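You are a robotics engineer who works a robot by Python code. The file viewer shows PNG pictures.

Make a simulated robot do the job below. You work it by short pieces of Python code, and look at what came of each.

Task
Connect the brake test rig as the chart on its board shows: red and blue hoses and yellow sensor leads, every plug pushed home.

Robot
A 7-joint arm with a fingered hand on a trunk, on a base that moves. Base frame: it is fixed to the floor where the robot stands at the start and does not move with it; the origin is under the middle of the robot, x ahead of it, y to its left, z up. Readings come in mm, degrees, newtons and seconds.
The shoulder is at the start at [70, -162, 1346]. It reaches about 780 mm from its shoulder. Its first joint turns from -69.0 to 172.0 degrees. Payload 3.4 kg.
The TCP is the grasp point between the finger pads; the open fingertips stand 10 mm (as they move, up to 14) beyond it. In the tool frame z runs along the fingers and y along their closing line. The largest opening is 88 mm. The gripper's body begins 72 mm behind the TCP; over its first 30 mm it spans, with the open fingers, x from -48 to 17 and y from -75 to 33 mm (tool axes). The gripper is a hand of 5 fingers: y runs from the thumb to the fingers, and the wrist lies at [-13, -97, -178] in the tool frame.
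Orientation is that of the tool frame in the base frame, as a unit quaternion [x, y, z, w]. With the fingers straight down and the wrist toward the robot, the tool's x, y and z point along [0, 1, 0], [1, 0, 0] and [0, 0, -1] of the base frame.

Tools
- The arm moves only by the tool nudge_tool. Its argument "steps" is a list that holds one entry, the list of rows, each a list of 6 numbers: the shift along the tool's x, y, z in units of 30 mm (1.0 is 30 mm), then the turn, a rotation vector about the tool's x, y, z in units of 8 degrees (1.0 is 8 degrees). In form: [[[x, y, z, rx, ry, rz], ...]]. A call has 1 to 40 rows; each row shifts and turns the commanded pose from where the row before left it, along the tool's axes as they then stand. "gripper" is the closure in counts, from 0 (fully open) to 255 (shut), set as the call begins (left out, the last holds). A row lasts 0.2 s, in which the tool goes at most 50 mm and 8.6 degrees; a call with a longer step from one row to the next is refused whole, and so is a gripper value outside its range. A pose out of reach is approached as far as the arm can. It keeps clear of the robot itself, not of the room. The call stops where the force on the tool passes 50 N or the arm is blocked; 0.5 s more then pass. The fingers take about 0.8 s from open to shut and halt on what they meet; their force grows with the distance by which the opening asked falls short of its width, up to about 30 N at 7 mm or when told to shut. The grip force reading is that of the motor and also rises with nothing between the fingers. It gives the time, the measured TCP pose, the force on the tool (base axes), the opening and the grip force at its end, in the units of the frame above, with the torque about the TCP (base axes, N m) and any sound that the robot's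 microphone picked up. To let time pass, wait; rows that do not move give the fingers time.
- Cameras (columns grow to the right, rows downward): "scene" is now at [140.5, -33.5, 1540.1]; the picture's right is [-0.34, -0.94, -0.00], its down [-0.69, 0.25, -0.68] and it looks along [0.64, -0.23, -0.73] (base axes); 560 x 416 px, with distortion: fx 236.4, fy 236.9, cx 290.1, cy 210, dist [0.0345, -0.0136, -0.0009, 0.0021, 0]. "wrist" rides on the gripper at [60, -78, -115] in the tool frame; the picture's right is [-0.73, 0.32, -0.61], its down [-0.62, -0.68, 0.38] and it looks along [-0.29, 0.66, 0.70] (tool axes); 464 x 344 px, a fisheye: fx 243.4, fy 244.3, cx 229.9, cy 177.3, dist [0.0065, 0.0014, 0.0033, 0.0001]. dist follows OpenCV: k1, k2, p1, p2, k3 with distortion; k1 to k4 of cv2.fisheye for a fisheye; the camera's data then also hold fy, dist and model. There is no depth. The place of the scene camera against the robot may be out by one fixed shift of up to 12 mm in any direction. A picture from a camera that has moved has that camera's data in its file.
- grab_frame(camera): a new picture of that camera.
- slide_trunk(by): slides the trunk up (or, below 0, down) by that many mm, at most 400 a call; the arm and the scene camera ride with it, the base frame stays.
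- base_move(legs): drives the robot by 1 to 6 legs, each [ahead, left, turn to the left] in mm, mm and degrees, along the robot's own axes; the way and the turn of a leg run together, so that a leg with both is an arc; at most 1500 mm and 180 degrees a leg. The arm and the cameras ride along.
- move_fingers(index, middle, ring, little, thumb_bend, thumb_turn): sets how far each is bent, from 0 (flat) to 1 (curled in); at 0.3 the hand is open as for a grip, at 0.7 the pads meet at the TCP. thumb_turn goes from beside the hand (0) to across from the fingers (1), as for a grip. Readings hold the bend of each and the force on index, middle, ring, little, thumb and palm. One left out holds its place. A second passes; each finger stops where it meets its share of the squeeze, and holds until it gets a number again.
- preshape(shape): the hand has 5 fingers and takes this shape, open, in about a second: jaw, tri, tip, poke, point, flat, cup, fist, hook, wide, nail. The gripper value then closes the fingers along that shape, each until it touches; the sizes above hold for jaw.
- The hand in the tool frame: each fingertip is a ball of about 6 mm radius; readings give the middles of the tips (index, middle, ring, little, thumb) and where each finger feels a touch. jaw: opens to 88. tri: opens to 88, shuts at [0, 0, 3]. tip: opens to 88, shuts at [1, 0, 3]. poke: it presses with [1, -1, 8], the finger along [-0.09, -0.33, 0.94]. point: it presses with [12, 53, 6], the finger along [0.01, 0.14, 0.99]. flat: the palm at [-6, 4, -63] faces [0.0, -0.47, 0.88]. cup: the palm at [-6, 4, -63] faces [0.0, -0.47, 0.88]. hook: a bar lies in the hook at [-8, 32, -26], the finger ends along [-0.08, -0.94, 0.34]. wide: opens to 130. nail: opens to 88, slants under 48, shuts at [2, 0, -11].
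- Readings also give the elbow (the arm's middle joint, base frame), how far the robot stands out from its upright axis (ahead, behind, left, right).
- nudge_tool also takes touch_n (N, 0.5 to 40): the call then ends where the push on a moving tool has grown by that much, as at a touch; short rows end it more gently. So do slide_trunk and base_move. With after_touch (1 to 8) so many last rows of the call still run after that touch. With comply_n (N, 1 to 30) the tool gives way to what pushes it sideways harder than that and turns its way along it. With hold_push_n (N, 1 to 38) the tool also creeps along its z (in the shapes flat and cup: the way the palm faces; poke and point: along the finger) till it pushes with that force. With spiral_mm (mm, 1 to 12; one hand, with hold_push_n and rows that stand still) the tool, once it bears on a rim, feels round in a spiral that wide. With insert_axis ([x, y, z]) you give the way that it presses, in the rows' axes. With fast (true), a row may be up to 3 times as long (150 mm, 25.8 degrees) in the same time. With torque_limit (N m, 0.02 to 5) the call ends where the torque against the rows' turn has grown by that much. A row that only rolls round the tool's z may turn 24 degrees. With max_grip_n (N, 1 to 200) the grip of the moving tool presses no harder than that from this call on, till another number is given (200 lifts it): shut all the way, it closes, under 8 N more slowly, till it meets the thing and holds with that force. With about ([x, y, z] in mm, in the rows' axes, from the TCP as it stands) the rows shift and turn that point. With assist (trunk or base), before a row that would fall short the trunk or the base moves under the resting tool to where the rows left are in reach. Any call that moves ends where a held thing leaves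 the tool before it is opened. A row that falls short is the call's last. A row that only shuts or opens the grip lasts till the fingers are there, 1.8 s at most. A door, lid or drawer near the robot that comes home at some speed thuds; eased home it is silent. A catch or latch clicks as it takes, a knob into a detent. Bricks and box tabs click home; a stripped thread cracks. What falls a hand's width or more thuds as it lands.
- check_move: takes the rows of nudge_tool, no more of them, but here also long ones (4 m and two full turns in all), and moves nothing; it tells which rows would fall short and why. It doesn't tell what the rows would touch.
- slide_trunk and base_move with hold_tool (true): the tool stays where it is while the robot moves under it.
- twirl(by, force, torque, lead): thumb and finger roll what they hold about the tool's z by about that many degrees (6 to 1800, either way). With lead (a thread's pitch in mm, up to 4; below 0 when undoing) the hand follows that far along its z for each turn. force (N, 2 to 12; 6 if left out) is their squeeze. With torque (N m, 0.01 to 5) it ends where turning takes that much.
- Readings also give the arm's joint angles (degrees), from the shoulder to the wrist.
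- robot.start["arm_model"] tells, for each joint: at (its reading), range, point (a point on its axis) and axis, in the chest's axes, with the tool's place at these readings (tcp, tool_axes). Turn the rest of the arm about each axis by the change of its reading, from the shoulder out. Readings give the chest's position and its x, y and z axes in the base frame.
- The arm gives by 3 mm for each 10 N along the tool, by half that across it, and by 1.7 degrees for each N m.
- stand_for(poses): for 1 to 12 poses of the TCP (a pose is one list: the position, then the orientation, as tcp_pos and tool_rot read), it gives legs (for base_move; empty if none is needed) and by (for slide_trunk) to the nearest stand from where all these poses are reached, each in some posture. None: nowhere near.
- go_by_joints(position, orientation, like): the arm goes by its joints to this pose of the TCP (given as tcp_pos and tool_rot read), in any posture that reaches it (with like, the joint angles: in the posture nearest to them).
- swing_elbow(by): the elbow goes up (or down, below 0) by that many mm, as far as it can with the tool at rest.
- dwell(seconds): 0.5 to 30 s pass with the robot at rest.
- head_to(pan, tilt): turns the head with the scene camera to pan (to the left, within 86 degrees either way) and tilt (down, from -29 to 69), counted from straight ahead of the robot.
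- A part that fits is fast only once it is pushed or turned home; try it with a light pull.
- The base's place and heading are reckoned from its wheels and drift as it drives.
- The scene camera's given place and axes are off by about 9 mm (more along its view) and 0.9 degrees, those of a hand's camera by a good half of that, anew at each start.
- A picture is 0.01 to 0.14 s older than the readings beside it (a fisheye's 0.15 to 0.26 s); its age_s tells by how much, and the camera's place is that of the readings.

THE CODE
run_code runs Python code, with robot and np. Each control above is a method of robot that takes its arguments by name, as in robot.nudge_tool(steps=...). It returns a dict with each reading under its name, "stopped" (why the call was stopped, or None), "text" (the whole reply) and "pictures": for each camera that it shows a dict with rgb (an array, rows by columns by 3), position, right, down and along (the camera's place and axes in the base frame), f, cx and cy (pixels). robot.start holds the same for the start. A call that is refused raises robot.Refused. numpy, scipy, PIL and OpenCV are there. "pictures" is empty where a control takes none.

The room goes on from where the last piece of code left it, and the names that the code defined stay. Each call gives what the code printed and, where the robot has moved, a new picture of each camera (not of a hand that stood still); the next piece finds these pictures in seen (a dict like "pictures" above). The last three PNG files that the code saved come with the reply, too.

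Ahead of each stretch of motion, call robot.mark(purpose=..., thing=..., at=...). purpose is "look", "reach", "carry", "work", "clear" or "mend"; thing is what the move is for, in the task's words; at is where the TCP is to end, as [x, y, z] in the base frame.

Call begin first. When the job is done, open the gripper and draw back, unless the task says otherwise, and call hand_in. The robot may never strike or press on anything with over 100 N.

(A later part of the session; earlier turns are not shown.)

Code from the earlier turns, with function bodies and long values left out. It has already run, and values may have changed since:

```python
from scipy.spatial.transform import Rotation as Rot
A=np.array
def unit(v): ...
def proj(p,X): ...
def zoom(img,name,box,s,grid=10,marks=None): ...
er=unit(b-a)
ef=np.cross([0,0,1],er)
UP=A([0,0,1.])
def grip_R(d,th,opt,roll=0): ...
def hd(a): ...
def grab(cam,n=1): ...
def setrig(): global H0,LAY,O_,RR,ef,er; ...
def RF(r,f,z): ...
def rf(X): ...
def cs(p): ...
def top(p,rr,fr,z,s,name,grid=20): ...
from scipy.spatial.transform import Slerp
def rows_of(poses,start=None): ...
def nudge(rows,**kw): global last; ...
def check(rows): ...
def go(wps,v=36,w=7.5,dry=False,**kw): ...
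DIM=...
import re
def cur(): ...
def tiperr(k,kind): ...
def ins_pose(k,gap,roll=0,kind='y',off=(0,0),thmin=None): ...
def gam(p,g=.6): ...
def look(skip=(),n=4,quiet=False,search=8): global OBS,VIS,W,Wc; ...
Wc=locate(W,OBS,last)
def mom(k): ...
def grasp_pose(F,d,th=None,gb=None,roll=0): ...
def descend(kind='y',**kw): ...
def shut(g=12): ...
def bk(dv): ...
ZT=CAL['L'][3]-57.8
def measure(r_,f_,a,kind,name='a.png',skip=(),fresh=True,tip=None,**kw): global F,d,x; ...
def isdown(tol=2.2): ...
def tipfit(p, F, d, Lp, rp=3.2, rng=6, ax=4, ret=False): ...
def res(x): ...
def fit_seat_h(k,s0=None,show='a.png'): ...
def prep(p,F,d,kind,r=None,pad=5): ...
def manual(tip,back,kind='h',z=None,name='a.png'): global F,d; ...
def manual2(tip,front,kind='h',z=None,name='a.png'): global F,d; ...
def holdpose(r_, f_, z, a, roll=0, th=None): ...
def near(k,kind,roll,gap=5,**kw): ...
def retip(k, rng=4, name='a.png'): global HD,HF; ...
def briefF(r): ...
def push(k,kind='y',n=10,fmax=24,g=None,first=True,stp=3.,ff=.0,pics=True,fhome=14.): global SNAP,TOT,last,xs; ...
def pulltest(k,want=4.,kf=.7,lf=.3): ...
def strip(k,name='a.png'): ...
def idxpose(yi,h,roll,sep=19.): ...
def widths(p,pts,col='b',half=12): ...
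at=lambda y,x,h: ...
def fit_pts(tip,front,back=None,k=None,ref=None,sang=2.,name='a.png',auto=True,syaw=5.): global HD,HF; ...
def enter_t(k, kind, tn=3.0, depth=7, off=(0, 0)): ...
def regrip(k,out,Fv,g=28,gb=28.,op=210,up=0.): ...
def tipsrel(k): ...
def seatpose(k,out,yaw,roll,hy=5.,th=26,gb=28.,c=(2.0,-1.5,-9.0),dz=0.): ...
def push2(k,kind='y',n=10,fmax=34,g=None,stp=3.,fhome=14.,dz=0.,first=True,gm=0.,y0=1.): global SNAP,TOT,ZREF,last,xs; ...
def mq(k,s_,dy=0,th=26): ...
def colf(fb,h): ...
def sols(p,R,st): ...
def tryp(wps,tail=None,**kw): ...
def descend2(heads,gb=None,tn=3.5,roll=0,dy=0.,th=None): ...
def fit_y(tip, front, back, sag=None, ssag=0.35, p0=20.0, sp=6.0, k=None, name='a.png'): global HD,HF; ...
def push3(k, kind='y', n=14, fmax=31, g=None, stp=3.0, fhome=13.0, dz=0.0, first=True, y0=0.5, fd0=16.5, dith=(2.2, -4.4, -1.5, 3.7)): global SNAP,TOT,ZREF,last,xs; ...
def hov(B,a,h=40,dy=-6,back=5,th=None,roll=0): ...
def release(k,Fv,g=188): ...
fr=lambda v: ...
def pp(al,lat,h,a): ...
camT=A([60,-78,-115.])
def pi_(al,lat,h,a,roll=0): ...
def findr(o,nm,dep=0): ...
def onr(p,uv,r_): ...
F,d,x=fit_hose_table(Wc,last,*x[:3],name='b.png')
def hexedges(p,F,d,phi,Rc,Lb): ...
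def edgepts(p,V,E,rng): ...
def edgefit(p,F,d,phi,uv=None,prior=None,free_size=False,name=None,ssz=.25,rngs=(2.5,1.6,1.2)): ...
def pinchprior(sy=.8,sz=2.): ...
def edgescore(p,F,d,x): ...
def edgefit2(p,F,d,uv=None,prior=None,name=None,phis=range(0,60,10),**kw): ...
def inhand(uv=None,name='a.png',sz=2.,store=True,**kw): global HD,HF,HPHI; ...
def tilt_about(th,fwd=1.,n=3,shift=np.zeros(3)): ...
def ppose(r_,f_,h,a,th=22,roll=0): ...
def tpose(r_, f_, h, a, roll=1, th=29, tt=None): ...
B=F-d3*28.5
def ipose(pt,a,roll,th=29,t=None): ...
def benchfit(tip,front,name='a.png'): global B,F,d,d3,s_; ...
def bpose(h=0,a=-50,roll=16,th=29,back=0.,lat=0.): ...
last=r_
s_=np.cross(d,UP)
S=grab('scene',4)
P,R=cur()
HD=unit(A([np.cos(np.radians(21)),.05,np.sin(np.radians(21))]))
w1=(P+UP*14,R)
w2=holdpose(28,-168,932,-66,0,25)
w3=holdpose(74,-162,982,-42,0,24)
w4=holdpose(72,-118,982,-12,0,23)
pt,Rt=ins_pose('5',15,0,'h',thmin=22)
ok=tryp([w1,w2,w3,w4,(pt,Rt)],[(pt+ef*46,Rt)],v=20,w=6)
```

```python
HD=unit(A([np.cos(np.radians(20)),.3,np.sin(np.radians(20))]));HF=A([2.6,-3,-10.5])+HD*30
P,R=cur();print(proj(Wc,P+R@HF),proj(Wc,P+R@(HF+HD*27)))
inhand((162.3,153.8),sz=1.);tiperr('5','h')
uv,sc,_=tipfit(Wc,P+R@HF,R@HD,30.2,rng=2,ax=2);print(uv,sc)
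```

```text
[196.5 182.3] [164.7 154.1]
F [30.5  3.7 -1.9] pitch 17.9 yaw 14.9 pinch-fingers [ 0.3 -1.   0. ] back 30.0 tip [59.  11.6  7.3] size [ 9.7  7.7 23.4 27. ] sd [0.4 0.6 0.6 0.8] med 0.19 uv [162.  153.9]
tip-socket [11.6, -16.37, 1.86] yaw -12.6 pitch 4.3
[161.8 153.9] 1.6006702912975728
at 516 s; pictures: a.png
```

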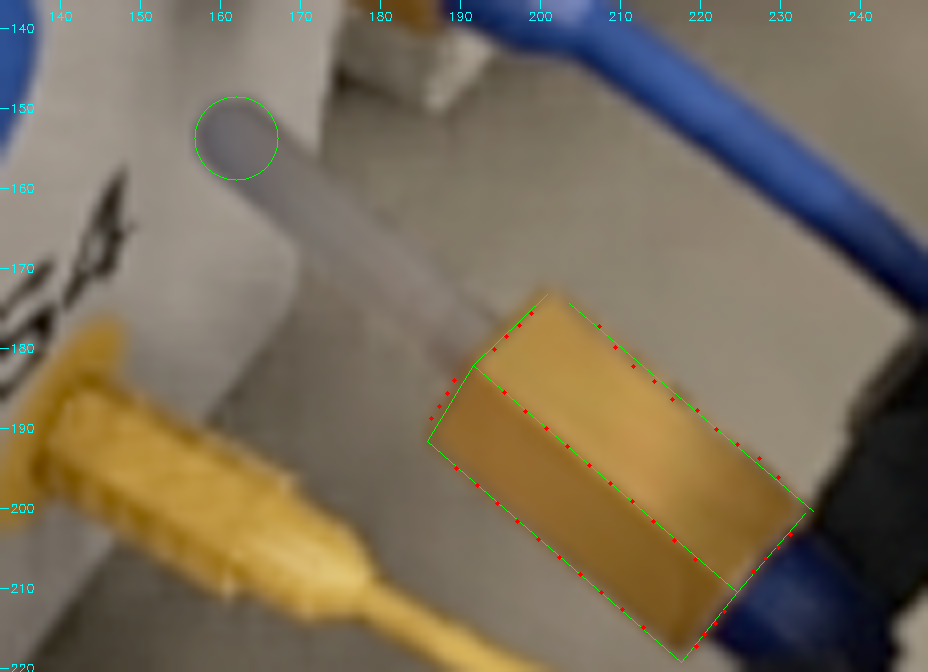

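```python
pt,Rt=ins_pose('5',6,-8,'h',thmin=19);print(rf(pt+Rt@camT+ef*36));tryp([(pt,Rt)],[(pt+ef*38,Rt)],v=5,w=3)
robot.mark(purpose='carry',thing='blue hose plug to port 5',at=pt.tolist());go([(pt,Rt)],v=5,w=3.5)
look(n=8);P,R=cur();uv,sc,_=tipfit(Wc,P+R@HF,R@HD,30.2,rng=7,ax=3.5);print(uv,sc)
inhand(uv,sz=1.);tiperr('5','h');zoom(gam(Wc,.6)['rgb'],'b.png',(110,100,280,240),6,marks=[proj(Wc,RF(*LAY['5']))])
```

```text
[ -30.1  -31.  1084.2]
6 every row is in reach
t 517.1 tcp [ 64.  -63.2 964.2] F [-0.5 -0.3 -1.1] w 3.4 ff [7.3, 0.1, 0.0, 0.0, 6.5, 0.0] tips [2.5, 5.8, -10.2] [2.4, -12.3, -10.5] q [74, 33, 142, 85, 2, -26, -78] el [-216. -188. 1307.] zc 1393.1 | None ['touch: [[4.6, 2.9, -9.7], -, -, -, [3.0, -7.9, -10.5]]', "joints allow a turn about the tool's z of: [110.0, -80.0]"]
vis [ 63.2 -63.2 965. ] cam [ -30.9  -68.1 1079.4] {'3': [0.1, 0.0], '4': [-0.0, -0.0]} []
[164.6 152.3] 1.7674654287778524
F [30.3  4.9 -1.7] pitch 17.9 yaw 17.1 pinch-fingers [ 0.3 -0.7 -0.2] back 30.3 tip [58.5 14.1  7.4] size [18.5  7.7 23.5 27. ] sd [0.5 0.6 0.6 0.7] med 0.12 uv [164.4 152.2]
tip-socket [0.83, -4.74, -0.93] yaw -1.7 pitch 2.0
at 517 s; pictures: scene, wrist, a.png, b.png
```

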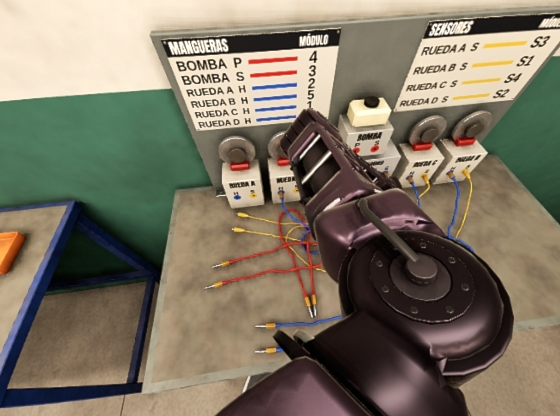

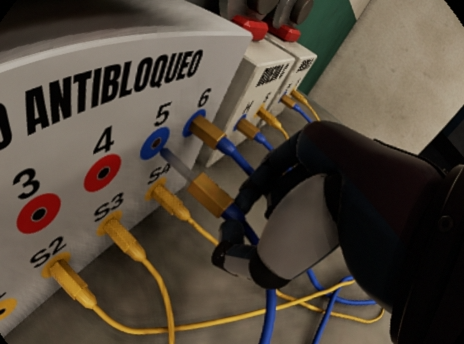

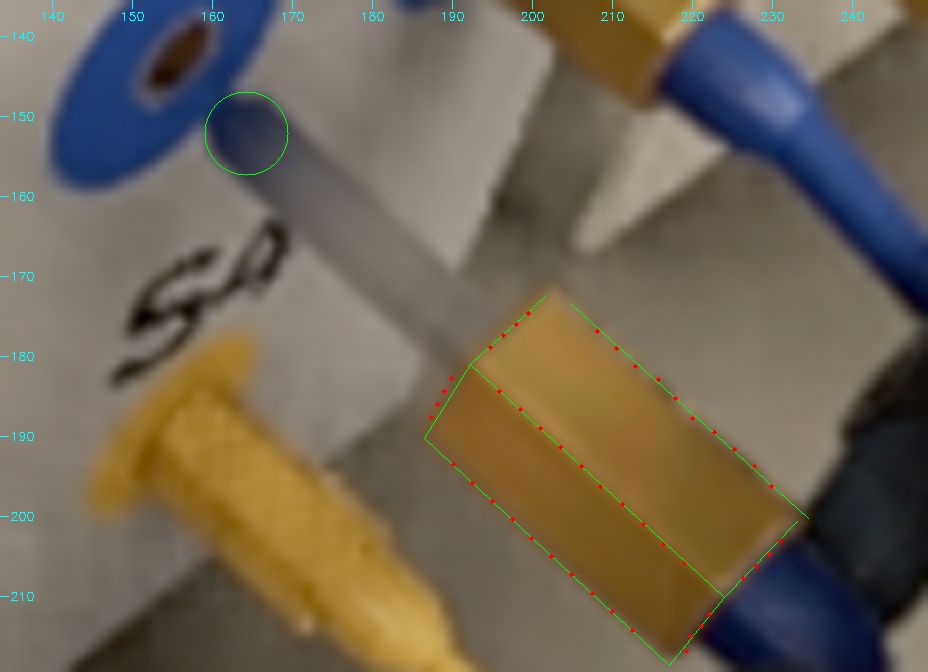

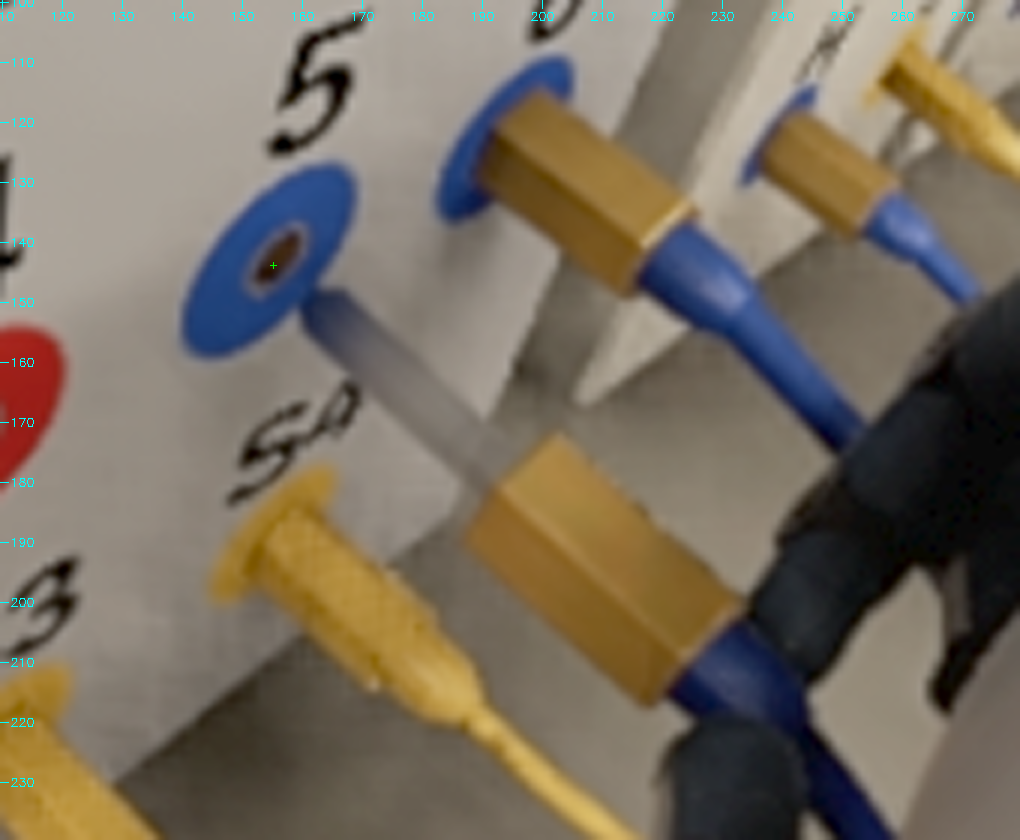

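```python
def feed(k,corr=(0,0),past=4.2,tn=2.8):
    P,R=cur();e=rf(P+R@(HF+HD*DIM['h']['Lp']))-LAY[k];L=-e[1]+past;c=er*corr[0]+UP*corr[1]
    robot.mark(purpose='work',thing='hose plug into '+k,at=(P+ef*(30-e[1])).tolist())
    n=int(np.ceil((L-2)/1.4));nudge([bk(c*.6+ef*.9),bk(c*.4+ef*1.1)]+[bk(ef*(L-2)/n)]*n,touch_n=tn)
    look(n=6);P,R=cur();tiperr(k,'h');mom(k);tipsrel(k);c=proj(Wc,RF(*LAY[k]))
    zoom(gam(Wc,.6)['rgb'],'b.png',(c[0]-35,c[1]-35,c[0]+105,c[1]+80),7,marks=[c,proj(Wc,P+R@(HF+HD*27)),proj(Wc,P+R@HF)])
feed('5',(-.3,.9))
```

```text
t 519.0 tcp [ 64.  -54.6 965.7] F [-0.2 -0.1 -0.9] w 3.7 ff [7.1, 0.1, 0.1, 0.1, 6.6, 0.1] tips [2.5, 5.8, -10.2] [2.4, -12.3, -10.5] q [74, 33, 142, 83, 1, -24, -78] el [-216. -186. 1303.] zc 1393.1 | None ['touch: [[3.8, 2.9, -10.0], -, -, -, [2.9, -8.4, -9.4]]', "joints allow a turn about the tool's z of: [100.0, -150.0]"]
vis [ 62.5 -54.  964.9] cam [ -31.3  -58.7 1079.6] {'3': [0.1, 0.0], '4': [-0.0, -0.1], 'S1': [0.0, 0.0]} []
tip-socket [0.29, 4.42, -1.04] yaw -1.8 pitch 2.0
F [-0.2 -0.1 -0.9] M about hole [ 38.3   1.7 -30.3]
index [  7.9 -53.6  -2.5] thumb [ -9.5 -58.5  -4.3] mid [ -0.8 -56.   -3.4]
at 519 s; pictures: scene, wrist, b.png
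```

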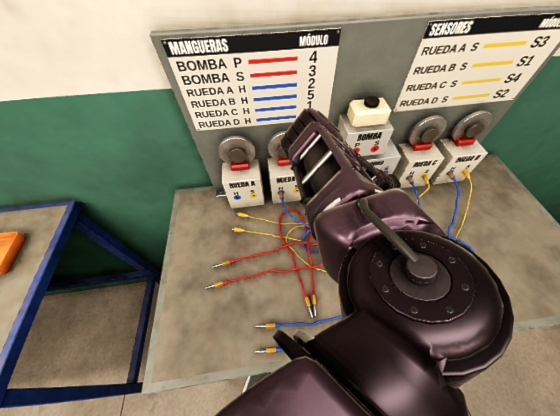

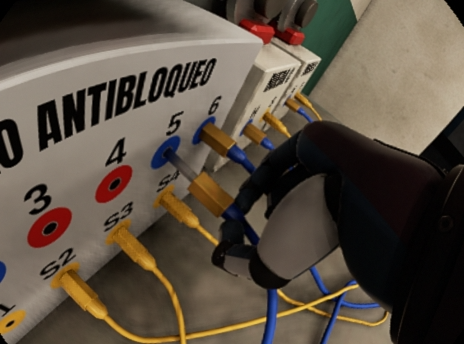

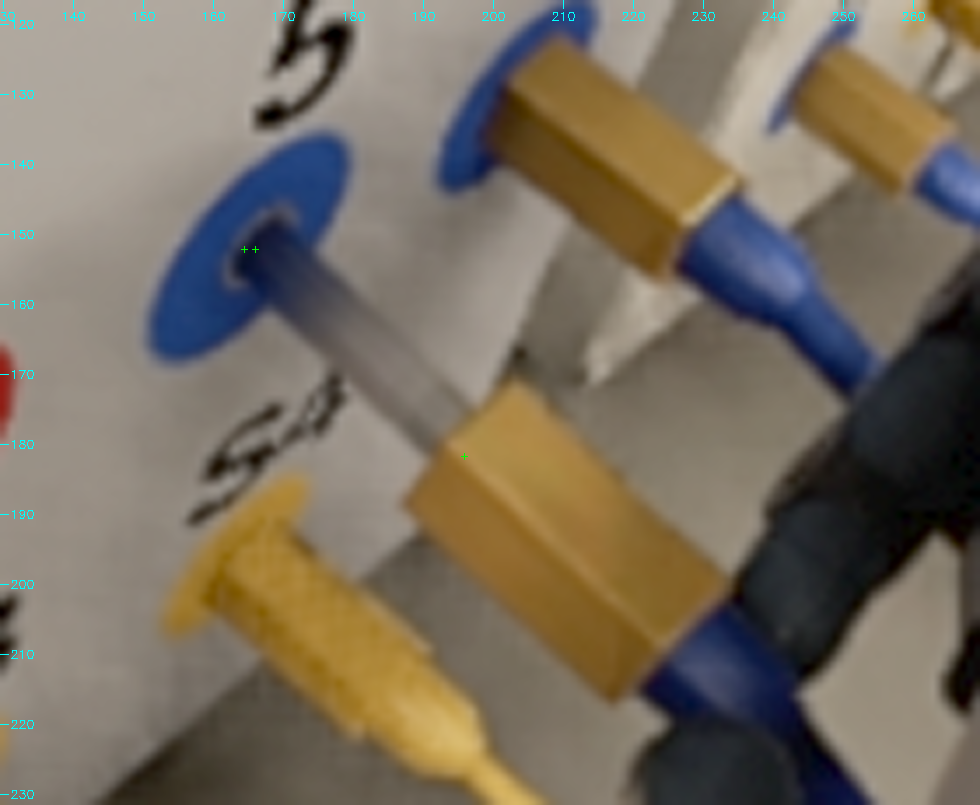

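```python
m=tipsrel('5');dv=-er*(m[0]-.8)-UP*(m[2]-.3)
nudge([bk(dv*.5+ef*1.2),bk(dv*.5+ef*1.5)]+[bk(ef*1.6)]*4,touch_n=4)
look(quiet=True);m=tipsrel('5')
def square(k,a,roll,th,fwd=1.5,n=4,dz=.6,dr=0.):
    P,R=cur();c=(A(last['fingertips'][0])+A(last['fingertips'][4]))/2;e=rf(P+R@c)-LAY[k];Rg=grip_R(hd(a),th,'A',roll);sl=Slerp([0,1],Rot.from_matrix([R,Rg]));ps=[]
    for t in np.arange(1,n+1)/n:
        R2=sl(t).as_matrix();ps.append((P+R@c+(ef*fwd-er*(e[0]-dr)-UP*(e[2]-dz))*t-R2@c,R2))
    rows=rows_of(ps);t=check(rows+[bk(ef*12),bk(ef*12)]);print('cam at seat',rf(ps[-1][0]+Rg@camT)-[0,e[1]+fwd+29,0],t[:100].split('fingertips')[0])
    if not t.startswith('every'): raise RuntimeError
    nudge(rows);look(quiet=True);tipsrel(k);mom(k);P,R=cur()
square('5',6,-8,25)
P,R=cur();HD=R.T@ef;HF=R.T@(RF(*LAY['5'])-ef*19-P);xs,im=fit_seat_h('5',None,'a.png')
```

```text
index [  7.9 -53.6  -2.5] thumb [ -9.5 -58.5  -4.3] mid [ -0.8 -56.   -3.4]
t 521.2 tcp [ 65.3 -46.4 970.2] F [-0.3 -3.1  0. ] w 2.9 ff [13.7, 0.0, 0.0, 0.1, 13.2, 0.1] tips [2.5, 5.8, -10.2] [1.5, -11.1, -11.7] q [75, 34, 142, 82, 0, -22, -78] el [-210. -185. 1308.] zc 1393.1 | stopped in row 6: the force on the tool changed by as much as was asked; the commanded pose now lies on the row's line, as far along as the tool got ['touch: [[4.5, 3.3, -8.1], -, -, -, [2.7, -7.8, -11.4]]', "joints allow a turn about the tool's z of: [90.0, -140.0]", "stopped in row 6: the force on the tool changed by as much as was asked; the commanded pose now lies on the row's line, as far along as the tool got"]
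index [ 10.3 -46.3   2.6] thumb [ -5.7 -52.1   1.8] mid [  2.3 -49.2   2.2]
cam at seat [ -32.2  -30.  1086.3] every row is in reach

t 522.4 tcp [ 64.3 -46.1 968. ] F [-0.3 -4.3  0. ] w 2.4 ff [14.5, 0.1, 0.0, 0.0, 15.1, 0.1] tips [2.5, 5.8, -10.2] [1.0, -10.4, -10.6] q [71, 29, 140, 81, 12, -20, -72] el [-235. -193. 1285.] zc 1393.1 | None ['touch: [[4.4, 2.2, -10.4], -, -, -, [2.1, -6.8, -11.4]]', "joints allow a turn about the tool's z of: [120.0, -170.0]"]
index [  8.  -47.2   0.6] thumb [ -7.8 -50.5  -2. ] mid [  0.1 -48.8  -0.7]
F [-0.3 -4.3  0. ] M about hole [ -0.6  -0.4 -50.3]
seat: out 18.1 yaw -1.1 lat 0.1 grip back 30.4 phi 13
at 522 s; pictures: scene, wrist, a.png
```

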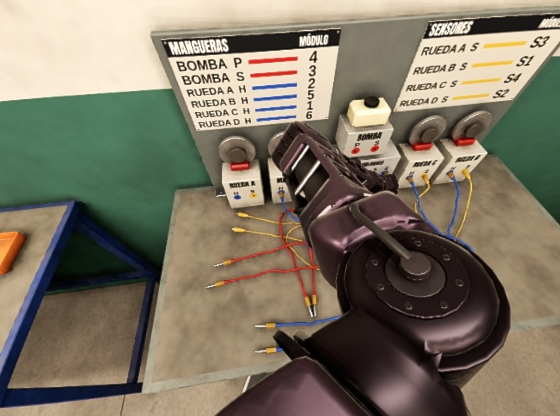

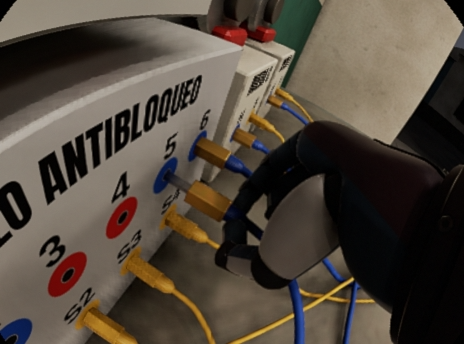

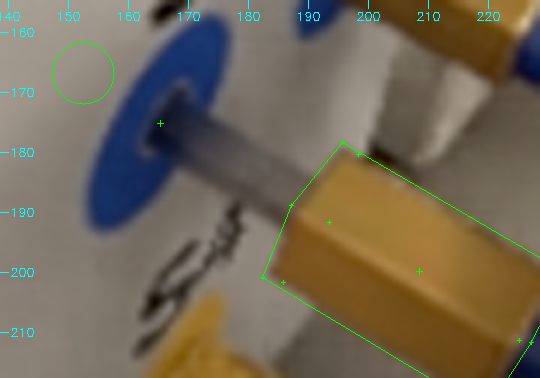

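```python
push('5','h',n=8,g=18,stp=[4.5,5,5,4.5,4,3.5,3,3])
print(last['fingertips'][0],last['fingertips'][4],re.search(r'touch: (.*)',last['text']).group(1))
```

```text
F [-0.3 -4.3  0. ] M about hole [ -0.6  -0.4 -50.3]
t 523.1 tcp [ 64.3 -41.  968.2] w 2.4 ff 16.6 16.5   | F [-0.2 -3.  -0.2] M about hole [ 26.   21.7 -53.2]
seat: out 14.3 yaw -0.7 lat 0.2 grip back 30.3 phi 14
t 523.8 tcp [ 65.1 -39.1 968.4] w 2.5 ff 17.9 17.2   | F [-0.1 -6.7 -0.6] M about hole [   5.    13.3 -102.1]
seat: out 11.3 yaw -1.1 lat 0.0 grip back 30.3 phi 8
t 524.5 tcp [ 64.4 -37.6 968.5] w 3.1 ff 23.4 17.5   | F [ -0.2 -12.6  -1.1] M about hole [  46.5   27.  -109.9]
seat: out 9.6 yaw -0.1 lat -0.2 grip back 29.8 phi 8
t 525.2 tcp [ 63.4 -28.9 969.4] w 3.1 ff 21.1 17.3   | F [ 0.7 -9.9 -0.4] M about hole [-17.5  30.3 -70.4]
seat: out 3.2 yaw -0.9 lat -0.1 grip back 29.8 phi 8
t 525.9 tcp [ 62.4 -27.7 969.8] w 3.1 ff 23.8 16.8  snap | F [  2.  -10.7  -0.6] M about hole [ 17.  -10.7   2.9]
seat: out 0.2 yaw -0.1 lat 0.2 grip back 29.7 phi 12
t 526.6 tcp [ 62.8 -27.5 970. ] w 3.0 ff 27.1 17.6   | F [  0.2 -15.5  -1.1] M about hole [-12.5  48.  -87.7]
seat: out -0.1 yaw 1.8 lat 0.0 grip back 29.4 phi 14
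snap True commanded [-3.5 26.  -0.7]
[2.5, 5.8, -10.2] [0.7, -11.0, -12.3] [[4.0, 2.4, -7.1], -, -, -, [1.9, -7.8, -11.4]]
at 527 s; pictures: scene, wrist, a.png
```

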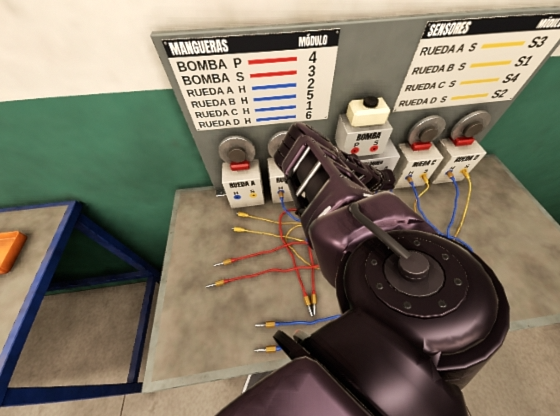

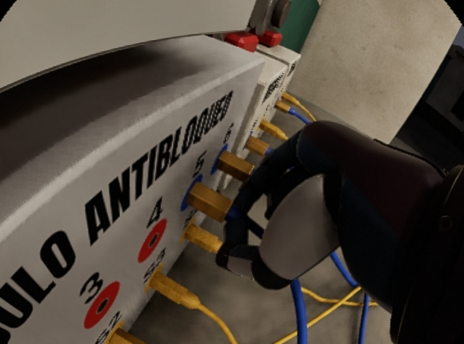

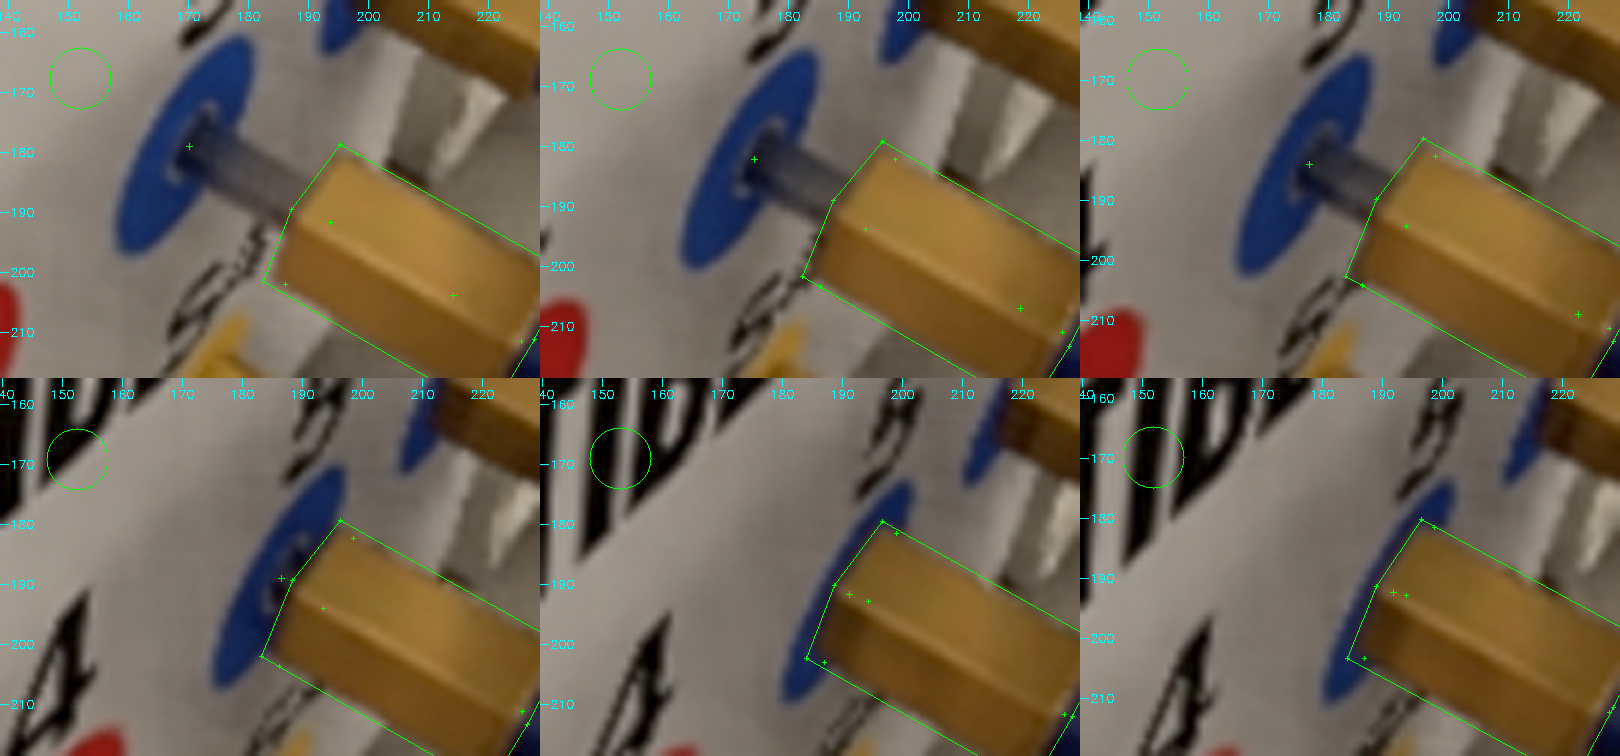

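```python
Fv=pulltest('5',4,.62)
look(quiet=True);xs,im=fit_seat_h('5',None,None)
if xs[0]<1.5 and Fv[1]>2: release('5',Fv,208)
S=grab('scene',4);top(gam(cs(S),.85),(-580,-60),(-480,20),ZT+5,2.2,'a.png',40)
```

```text
F [  0.2 -15.5  -1.1] M about hole [-30.1  48.  -92. ]
t 527.9 tcp [ 62.9 -29.  968. ] F [3.7 3.9 1.7] w 2.5 ff [19.2, 0.0, 0.1, 0.1, 14.6, 0.0] tips [2.5, 5.8, -10.2] [2.3, -9.8, -11.9] q [71, 29, 139, 78, 12, -16, -72] el [-233. -192. 1289.] zc 1392.8 | None ['mean force: [0.89, -4.2, 1.39]', 'touch: [[4.1, 3.1, -10.2], -, -, -, [2.8, -5.8, -11.2]]', "joints allow a turn about the tool's z of: [100.0, -160.0]"]
F [3.6 3.2 1.5] M about hole [-20.8   6.5 146.9]
seat: out -0.2 yaw -0.5 lat -0.2 grip back 31.2 phi 15
t 528.8 tcp [ 62.4 -28.5 967. ] F [-0.9 -0.6  0. ] w 18.5 ff [0.1, 0.0, 0.1, 0.1, 0.1, 0.0] tips [2.5, 15.5, -11.1] [2.3, -15.1, -12.1] q [71, 29, 139, 78, 12, -16, -72] el [-232. -194. 1286.] zc 1393.3 | None ["joints allow a turn about the tool's z of: [100.0, -160.0]"]
at 529 s; pictures: scene, wrist, a.png
```

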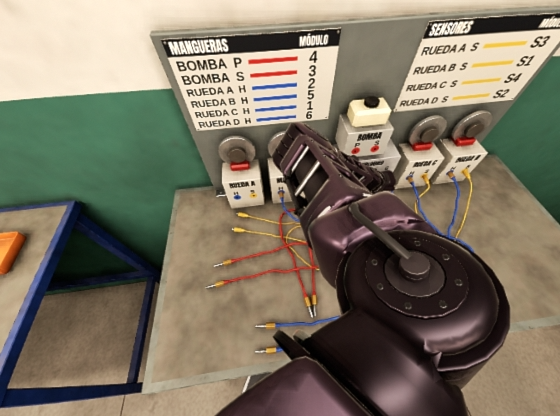

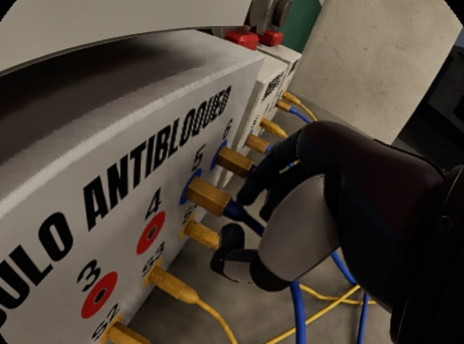

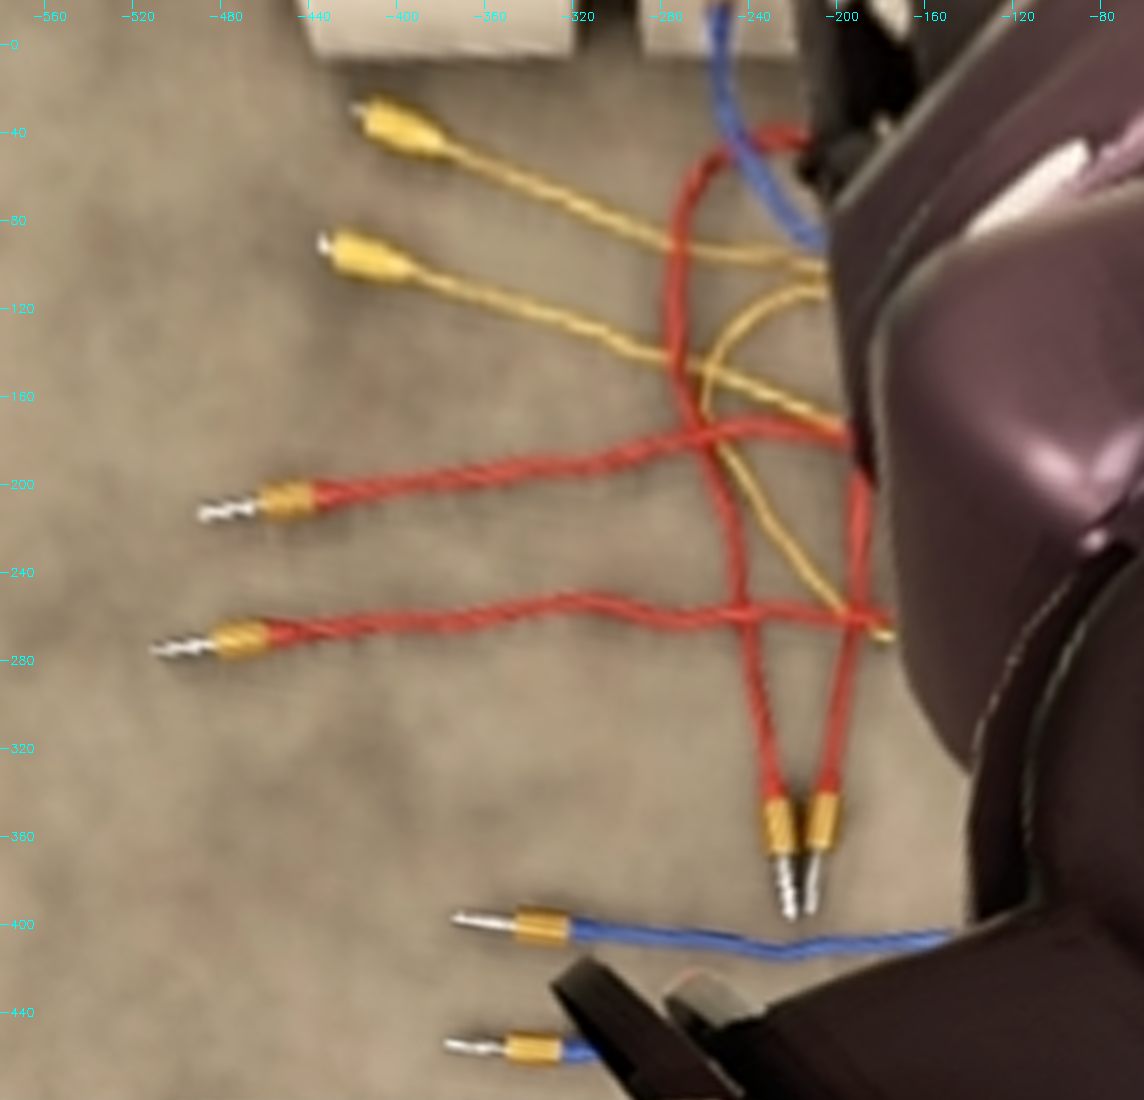

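```python
P,R=cur();TH=29;GB=27
F=RF(-430,-87,ZT+6);d=hd(73);B=F-d*GB
w1=(P+UP*22-ef*8,R);w2=holdpose(20,-110,1020,20,0,26);w3=holdpose(-170,-150,1010,48,0,27)
hv=hov(B,73,42);gp=grasp_pose(F,d)
ok=tryp([w1,w2,w3,hv],[gp])
robot.mark(purpose='reach',thing='yellow sensor plug (for S1)',at=gp[0].tolist())
if ok:
    go([w1,w2,w3],v=38,gripper=186)
    look();top(gam(Wc,.65),(-480,120),(-320,20),ZT+4,2.2,'a.png',20)
    S=grab('scene',4);top(gam(cs(S),.85),(-580,300),(-500,20),ZT+5,1.6,'b.png',40)
```

```text
17 every row is in reach
t 531.3 tcp [-171.2 -147.7  999.7] F [ 0.   0.5 -0.9] w 24.1 ff [0.1, 0.0, 0.0, 0.0, 0.0, 0.0] tips [2.2, 17.6, -9.9] [1.5, -18.6, -11.4] q [78, 2, 144, 125, 4, -72, -77] el [-374. -243. 1307.] zc 1393.3 | None ["joints allow a turn about the tool's z of: [60.0, -10.0]"]
vis [-172.7 -148.3 1000.9] cam [-226.3 -206.2 1126.3] {'AS': [-0.1, 0.0], 'BS': [0.2, 0.1], '1': [0.1, -0.1], '2': [0.1, -0.1], '3': [0.0, -0.0], '4': [-0.1, -0.0], 'S1': [-0.1, -0.1], 'P': [0.0, 0.1], 'S': [-0.1, 0.1]} []
at 531 s; pictures: scene, wrist, a.png, b.png
```

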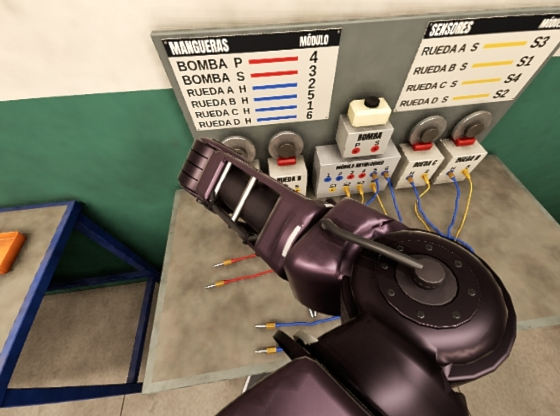

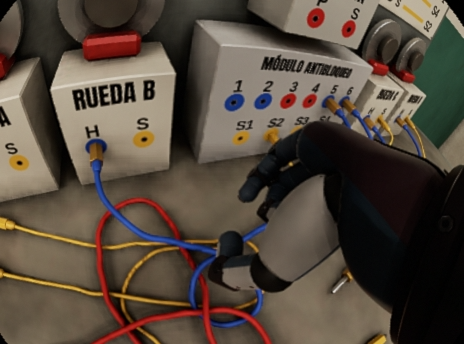

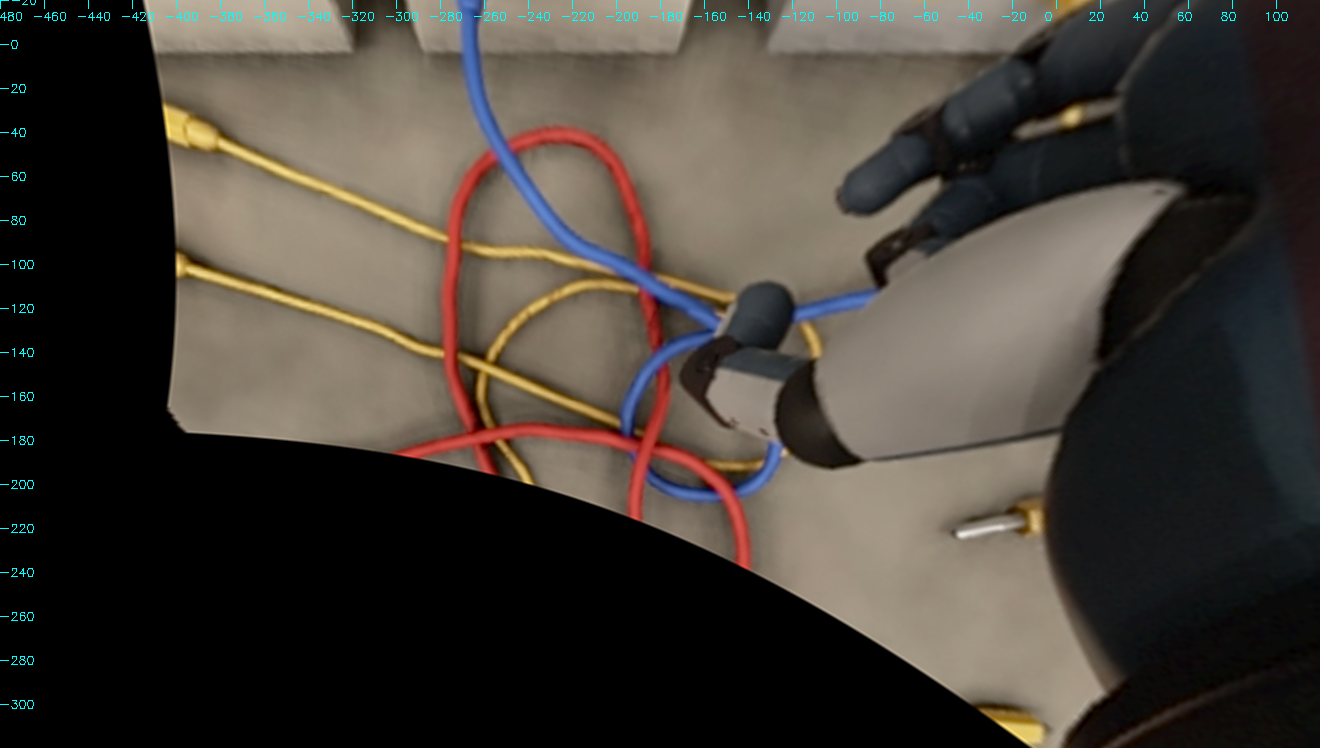

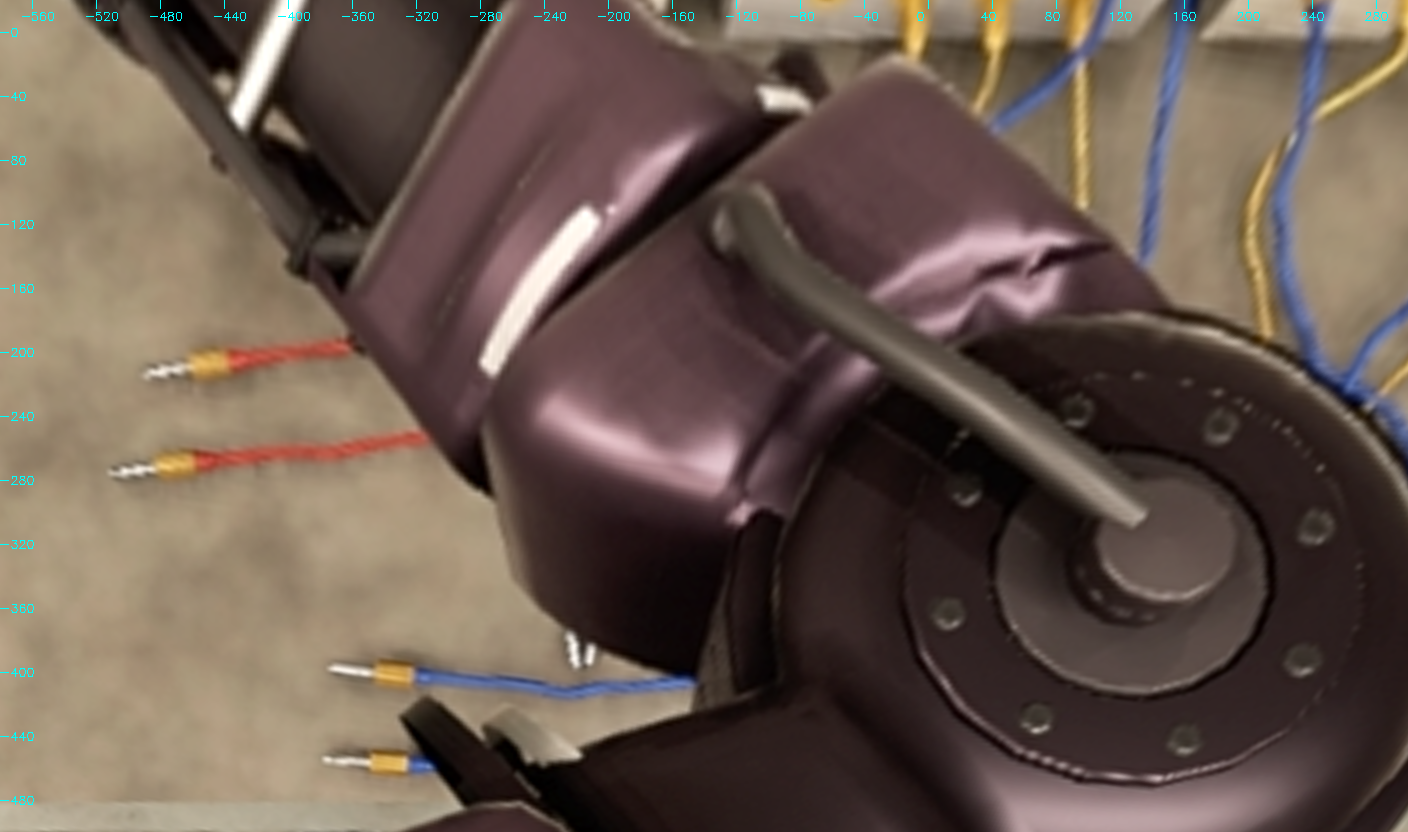

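```python
w4=holdpose(-340,-120,965,68,0,29)
go([w4,hv],v=34)
measure(-430,-87,73,'y');print(rf(F),x)
```

```text
t 533.6 tcp [-406.8 -101.6  918.2] F [-0.1 -0.5 -0.6] w 24.1 ff [0.1, 0.1, 0.1, 0.1, 0.0, 0.1] tips [2.2, 17.6, -9.9] [1.5, -18.6, -11.4] q [76, -16, 146, 92, 10, -47, -90] el [-444. -312. 1295.] zc 1392.9 | None ["joints allow a turn about the tool's z of: [40.0, -50.0]"]
vis [-406.2 -101.3  919.6] cam [-425.3 -177.4 1045.4] {'AH': [0.1, 0.0], 'AS': [-0.1, 0.0]} []
plug [-427.94, -92.44, 73.85, 886.8, -0.0, 1.71] rms 0.096
grip point in tool [-19.    2.6  27. ] [87.6 -0.9 48.2]
[-427.9  -92.4  886.8] [-427.9  -92.4   73.9  886.8   -0.     1.7]
at 534 s; pictures: scene, wrist, a.png
```

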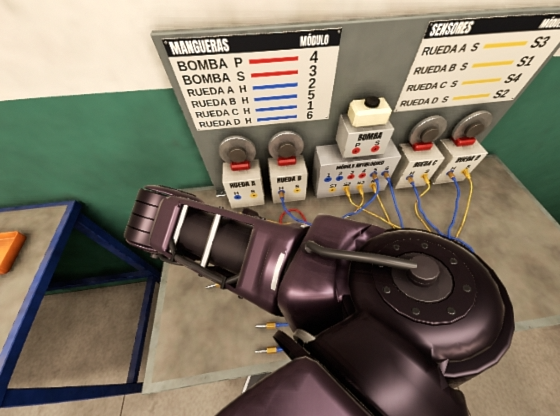

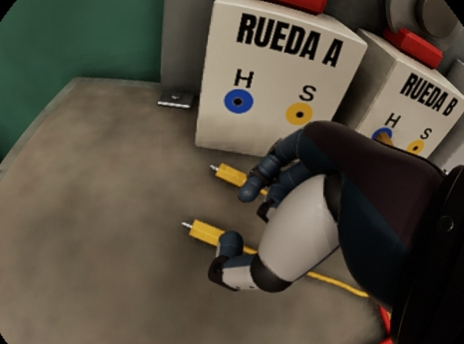

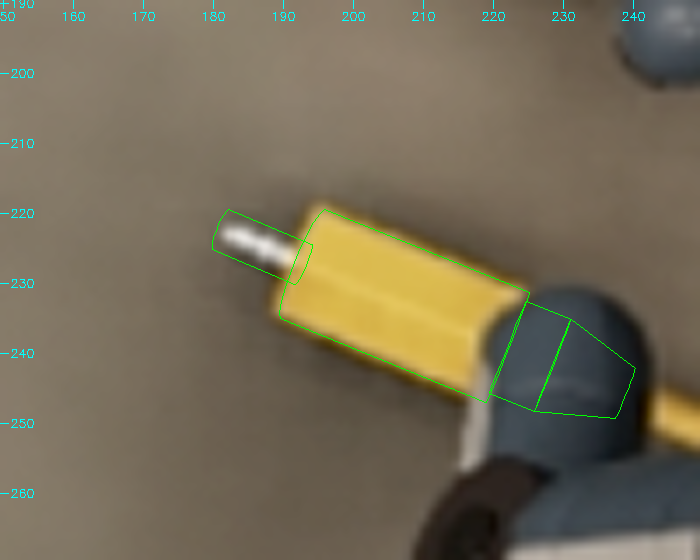

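```python
descend('y')
if isdown():
    shut(15)
    look(quiet=True);zoom(gam(Wc,.6)['rgb'],'b.png',(150,160,280,255),8)
```

```text
t 536.6 tcp [-404.9  -97.1  877.1] F [ 0.8 -0.2  0.1] w 24.0 ff [0.1, 0.0, 0.0, 0.0, 0.7, 0.1] tips [2.2, 17.6, -9.9] [2.0, -18.1, -11.2] q [69, -13, 147, 81, 14, -45, -95] el [-421. -308. 1261.] zc 1393.1 | stopped in row 11: the force on the tool changed by as much as was asked; the commanded pose now lies on the row's line, as far along as the tool got ['touch: [-, -, -, -, [-1.8, -18.4, -4.6]]', "joints allow a turn about the tool's z of: [40.0, -130.0]", "stopped in row 11: the force on the tool changed by as much as was asked; the commanded pose now lies on the row's line, as far along as the tool got"]
tips over bench 6.5 grip point in tool [  0.1  -1.1 -11.3]
t 539.2 tcp [-406.5  -97.8  875.5] F [ 0.2 -1.2  4.6] w 5.0 ff [13.3, 0.0, 0.1, 0.0, 18.2, 0.1] tips [2.4, 6.3, -11.1] [2.5, -11.6, -12.2] q [68, -13, 147, 81, 14, -44, -95] el [-425. -306. 1259.] zc 1392.7 | None ['mean force: [-0.58, -0.07, 2.8]', 'touch: [[2.9, 4.1, -9.3], -, -, -, [1.4, -8.5, -8.3]]', "joints allow a turn about the tool's z of: [40.0, -70.0]"]
at 539 s; pictures: scene, wrist, b.png
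```

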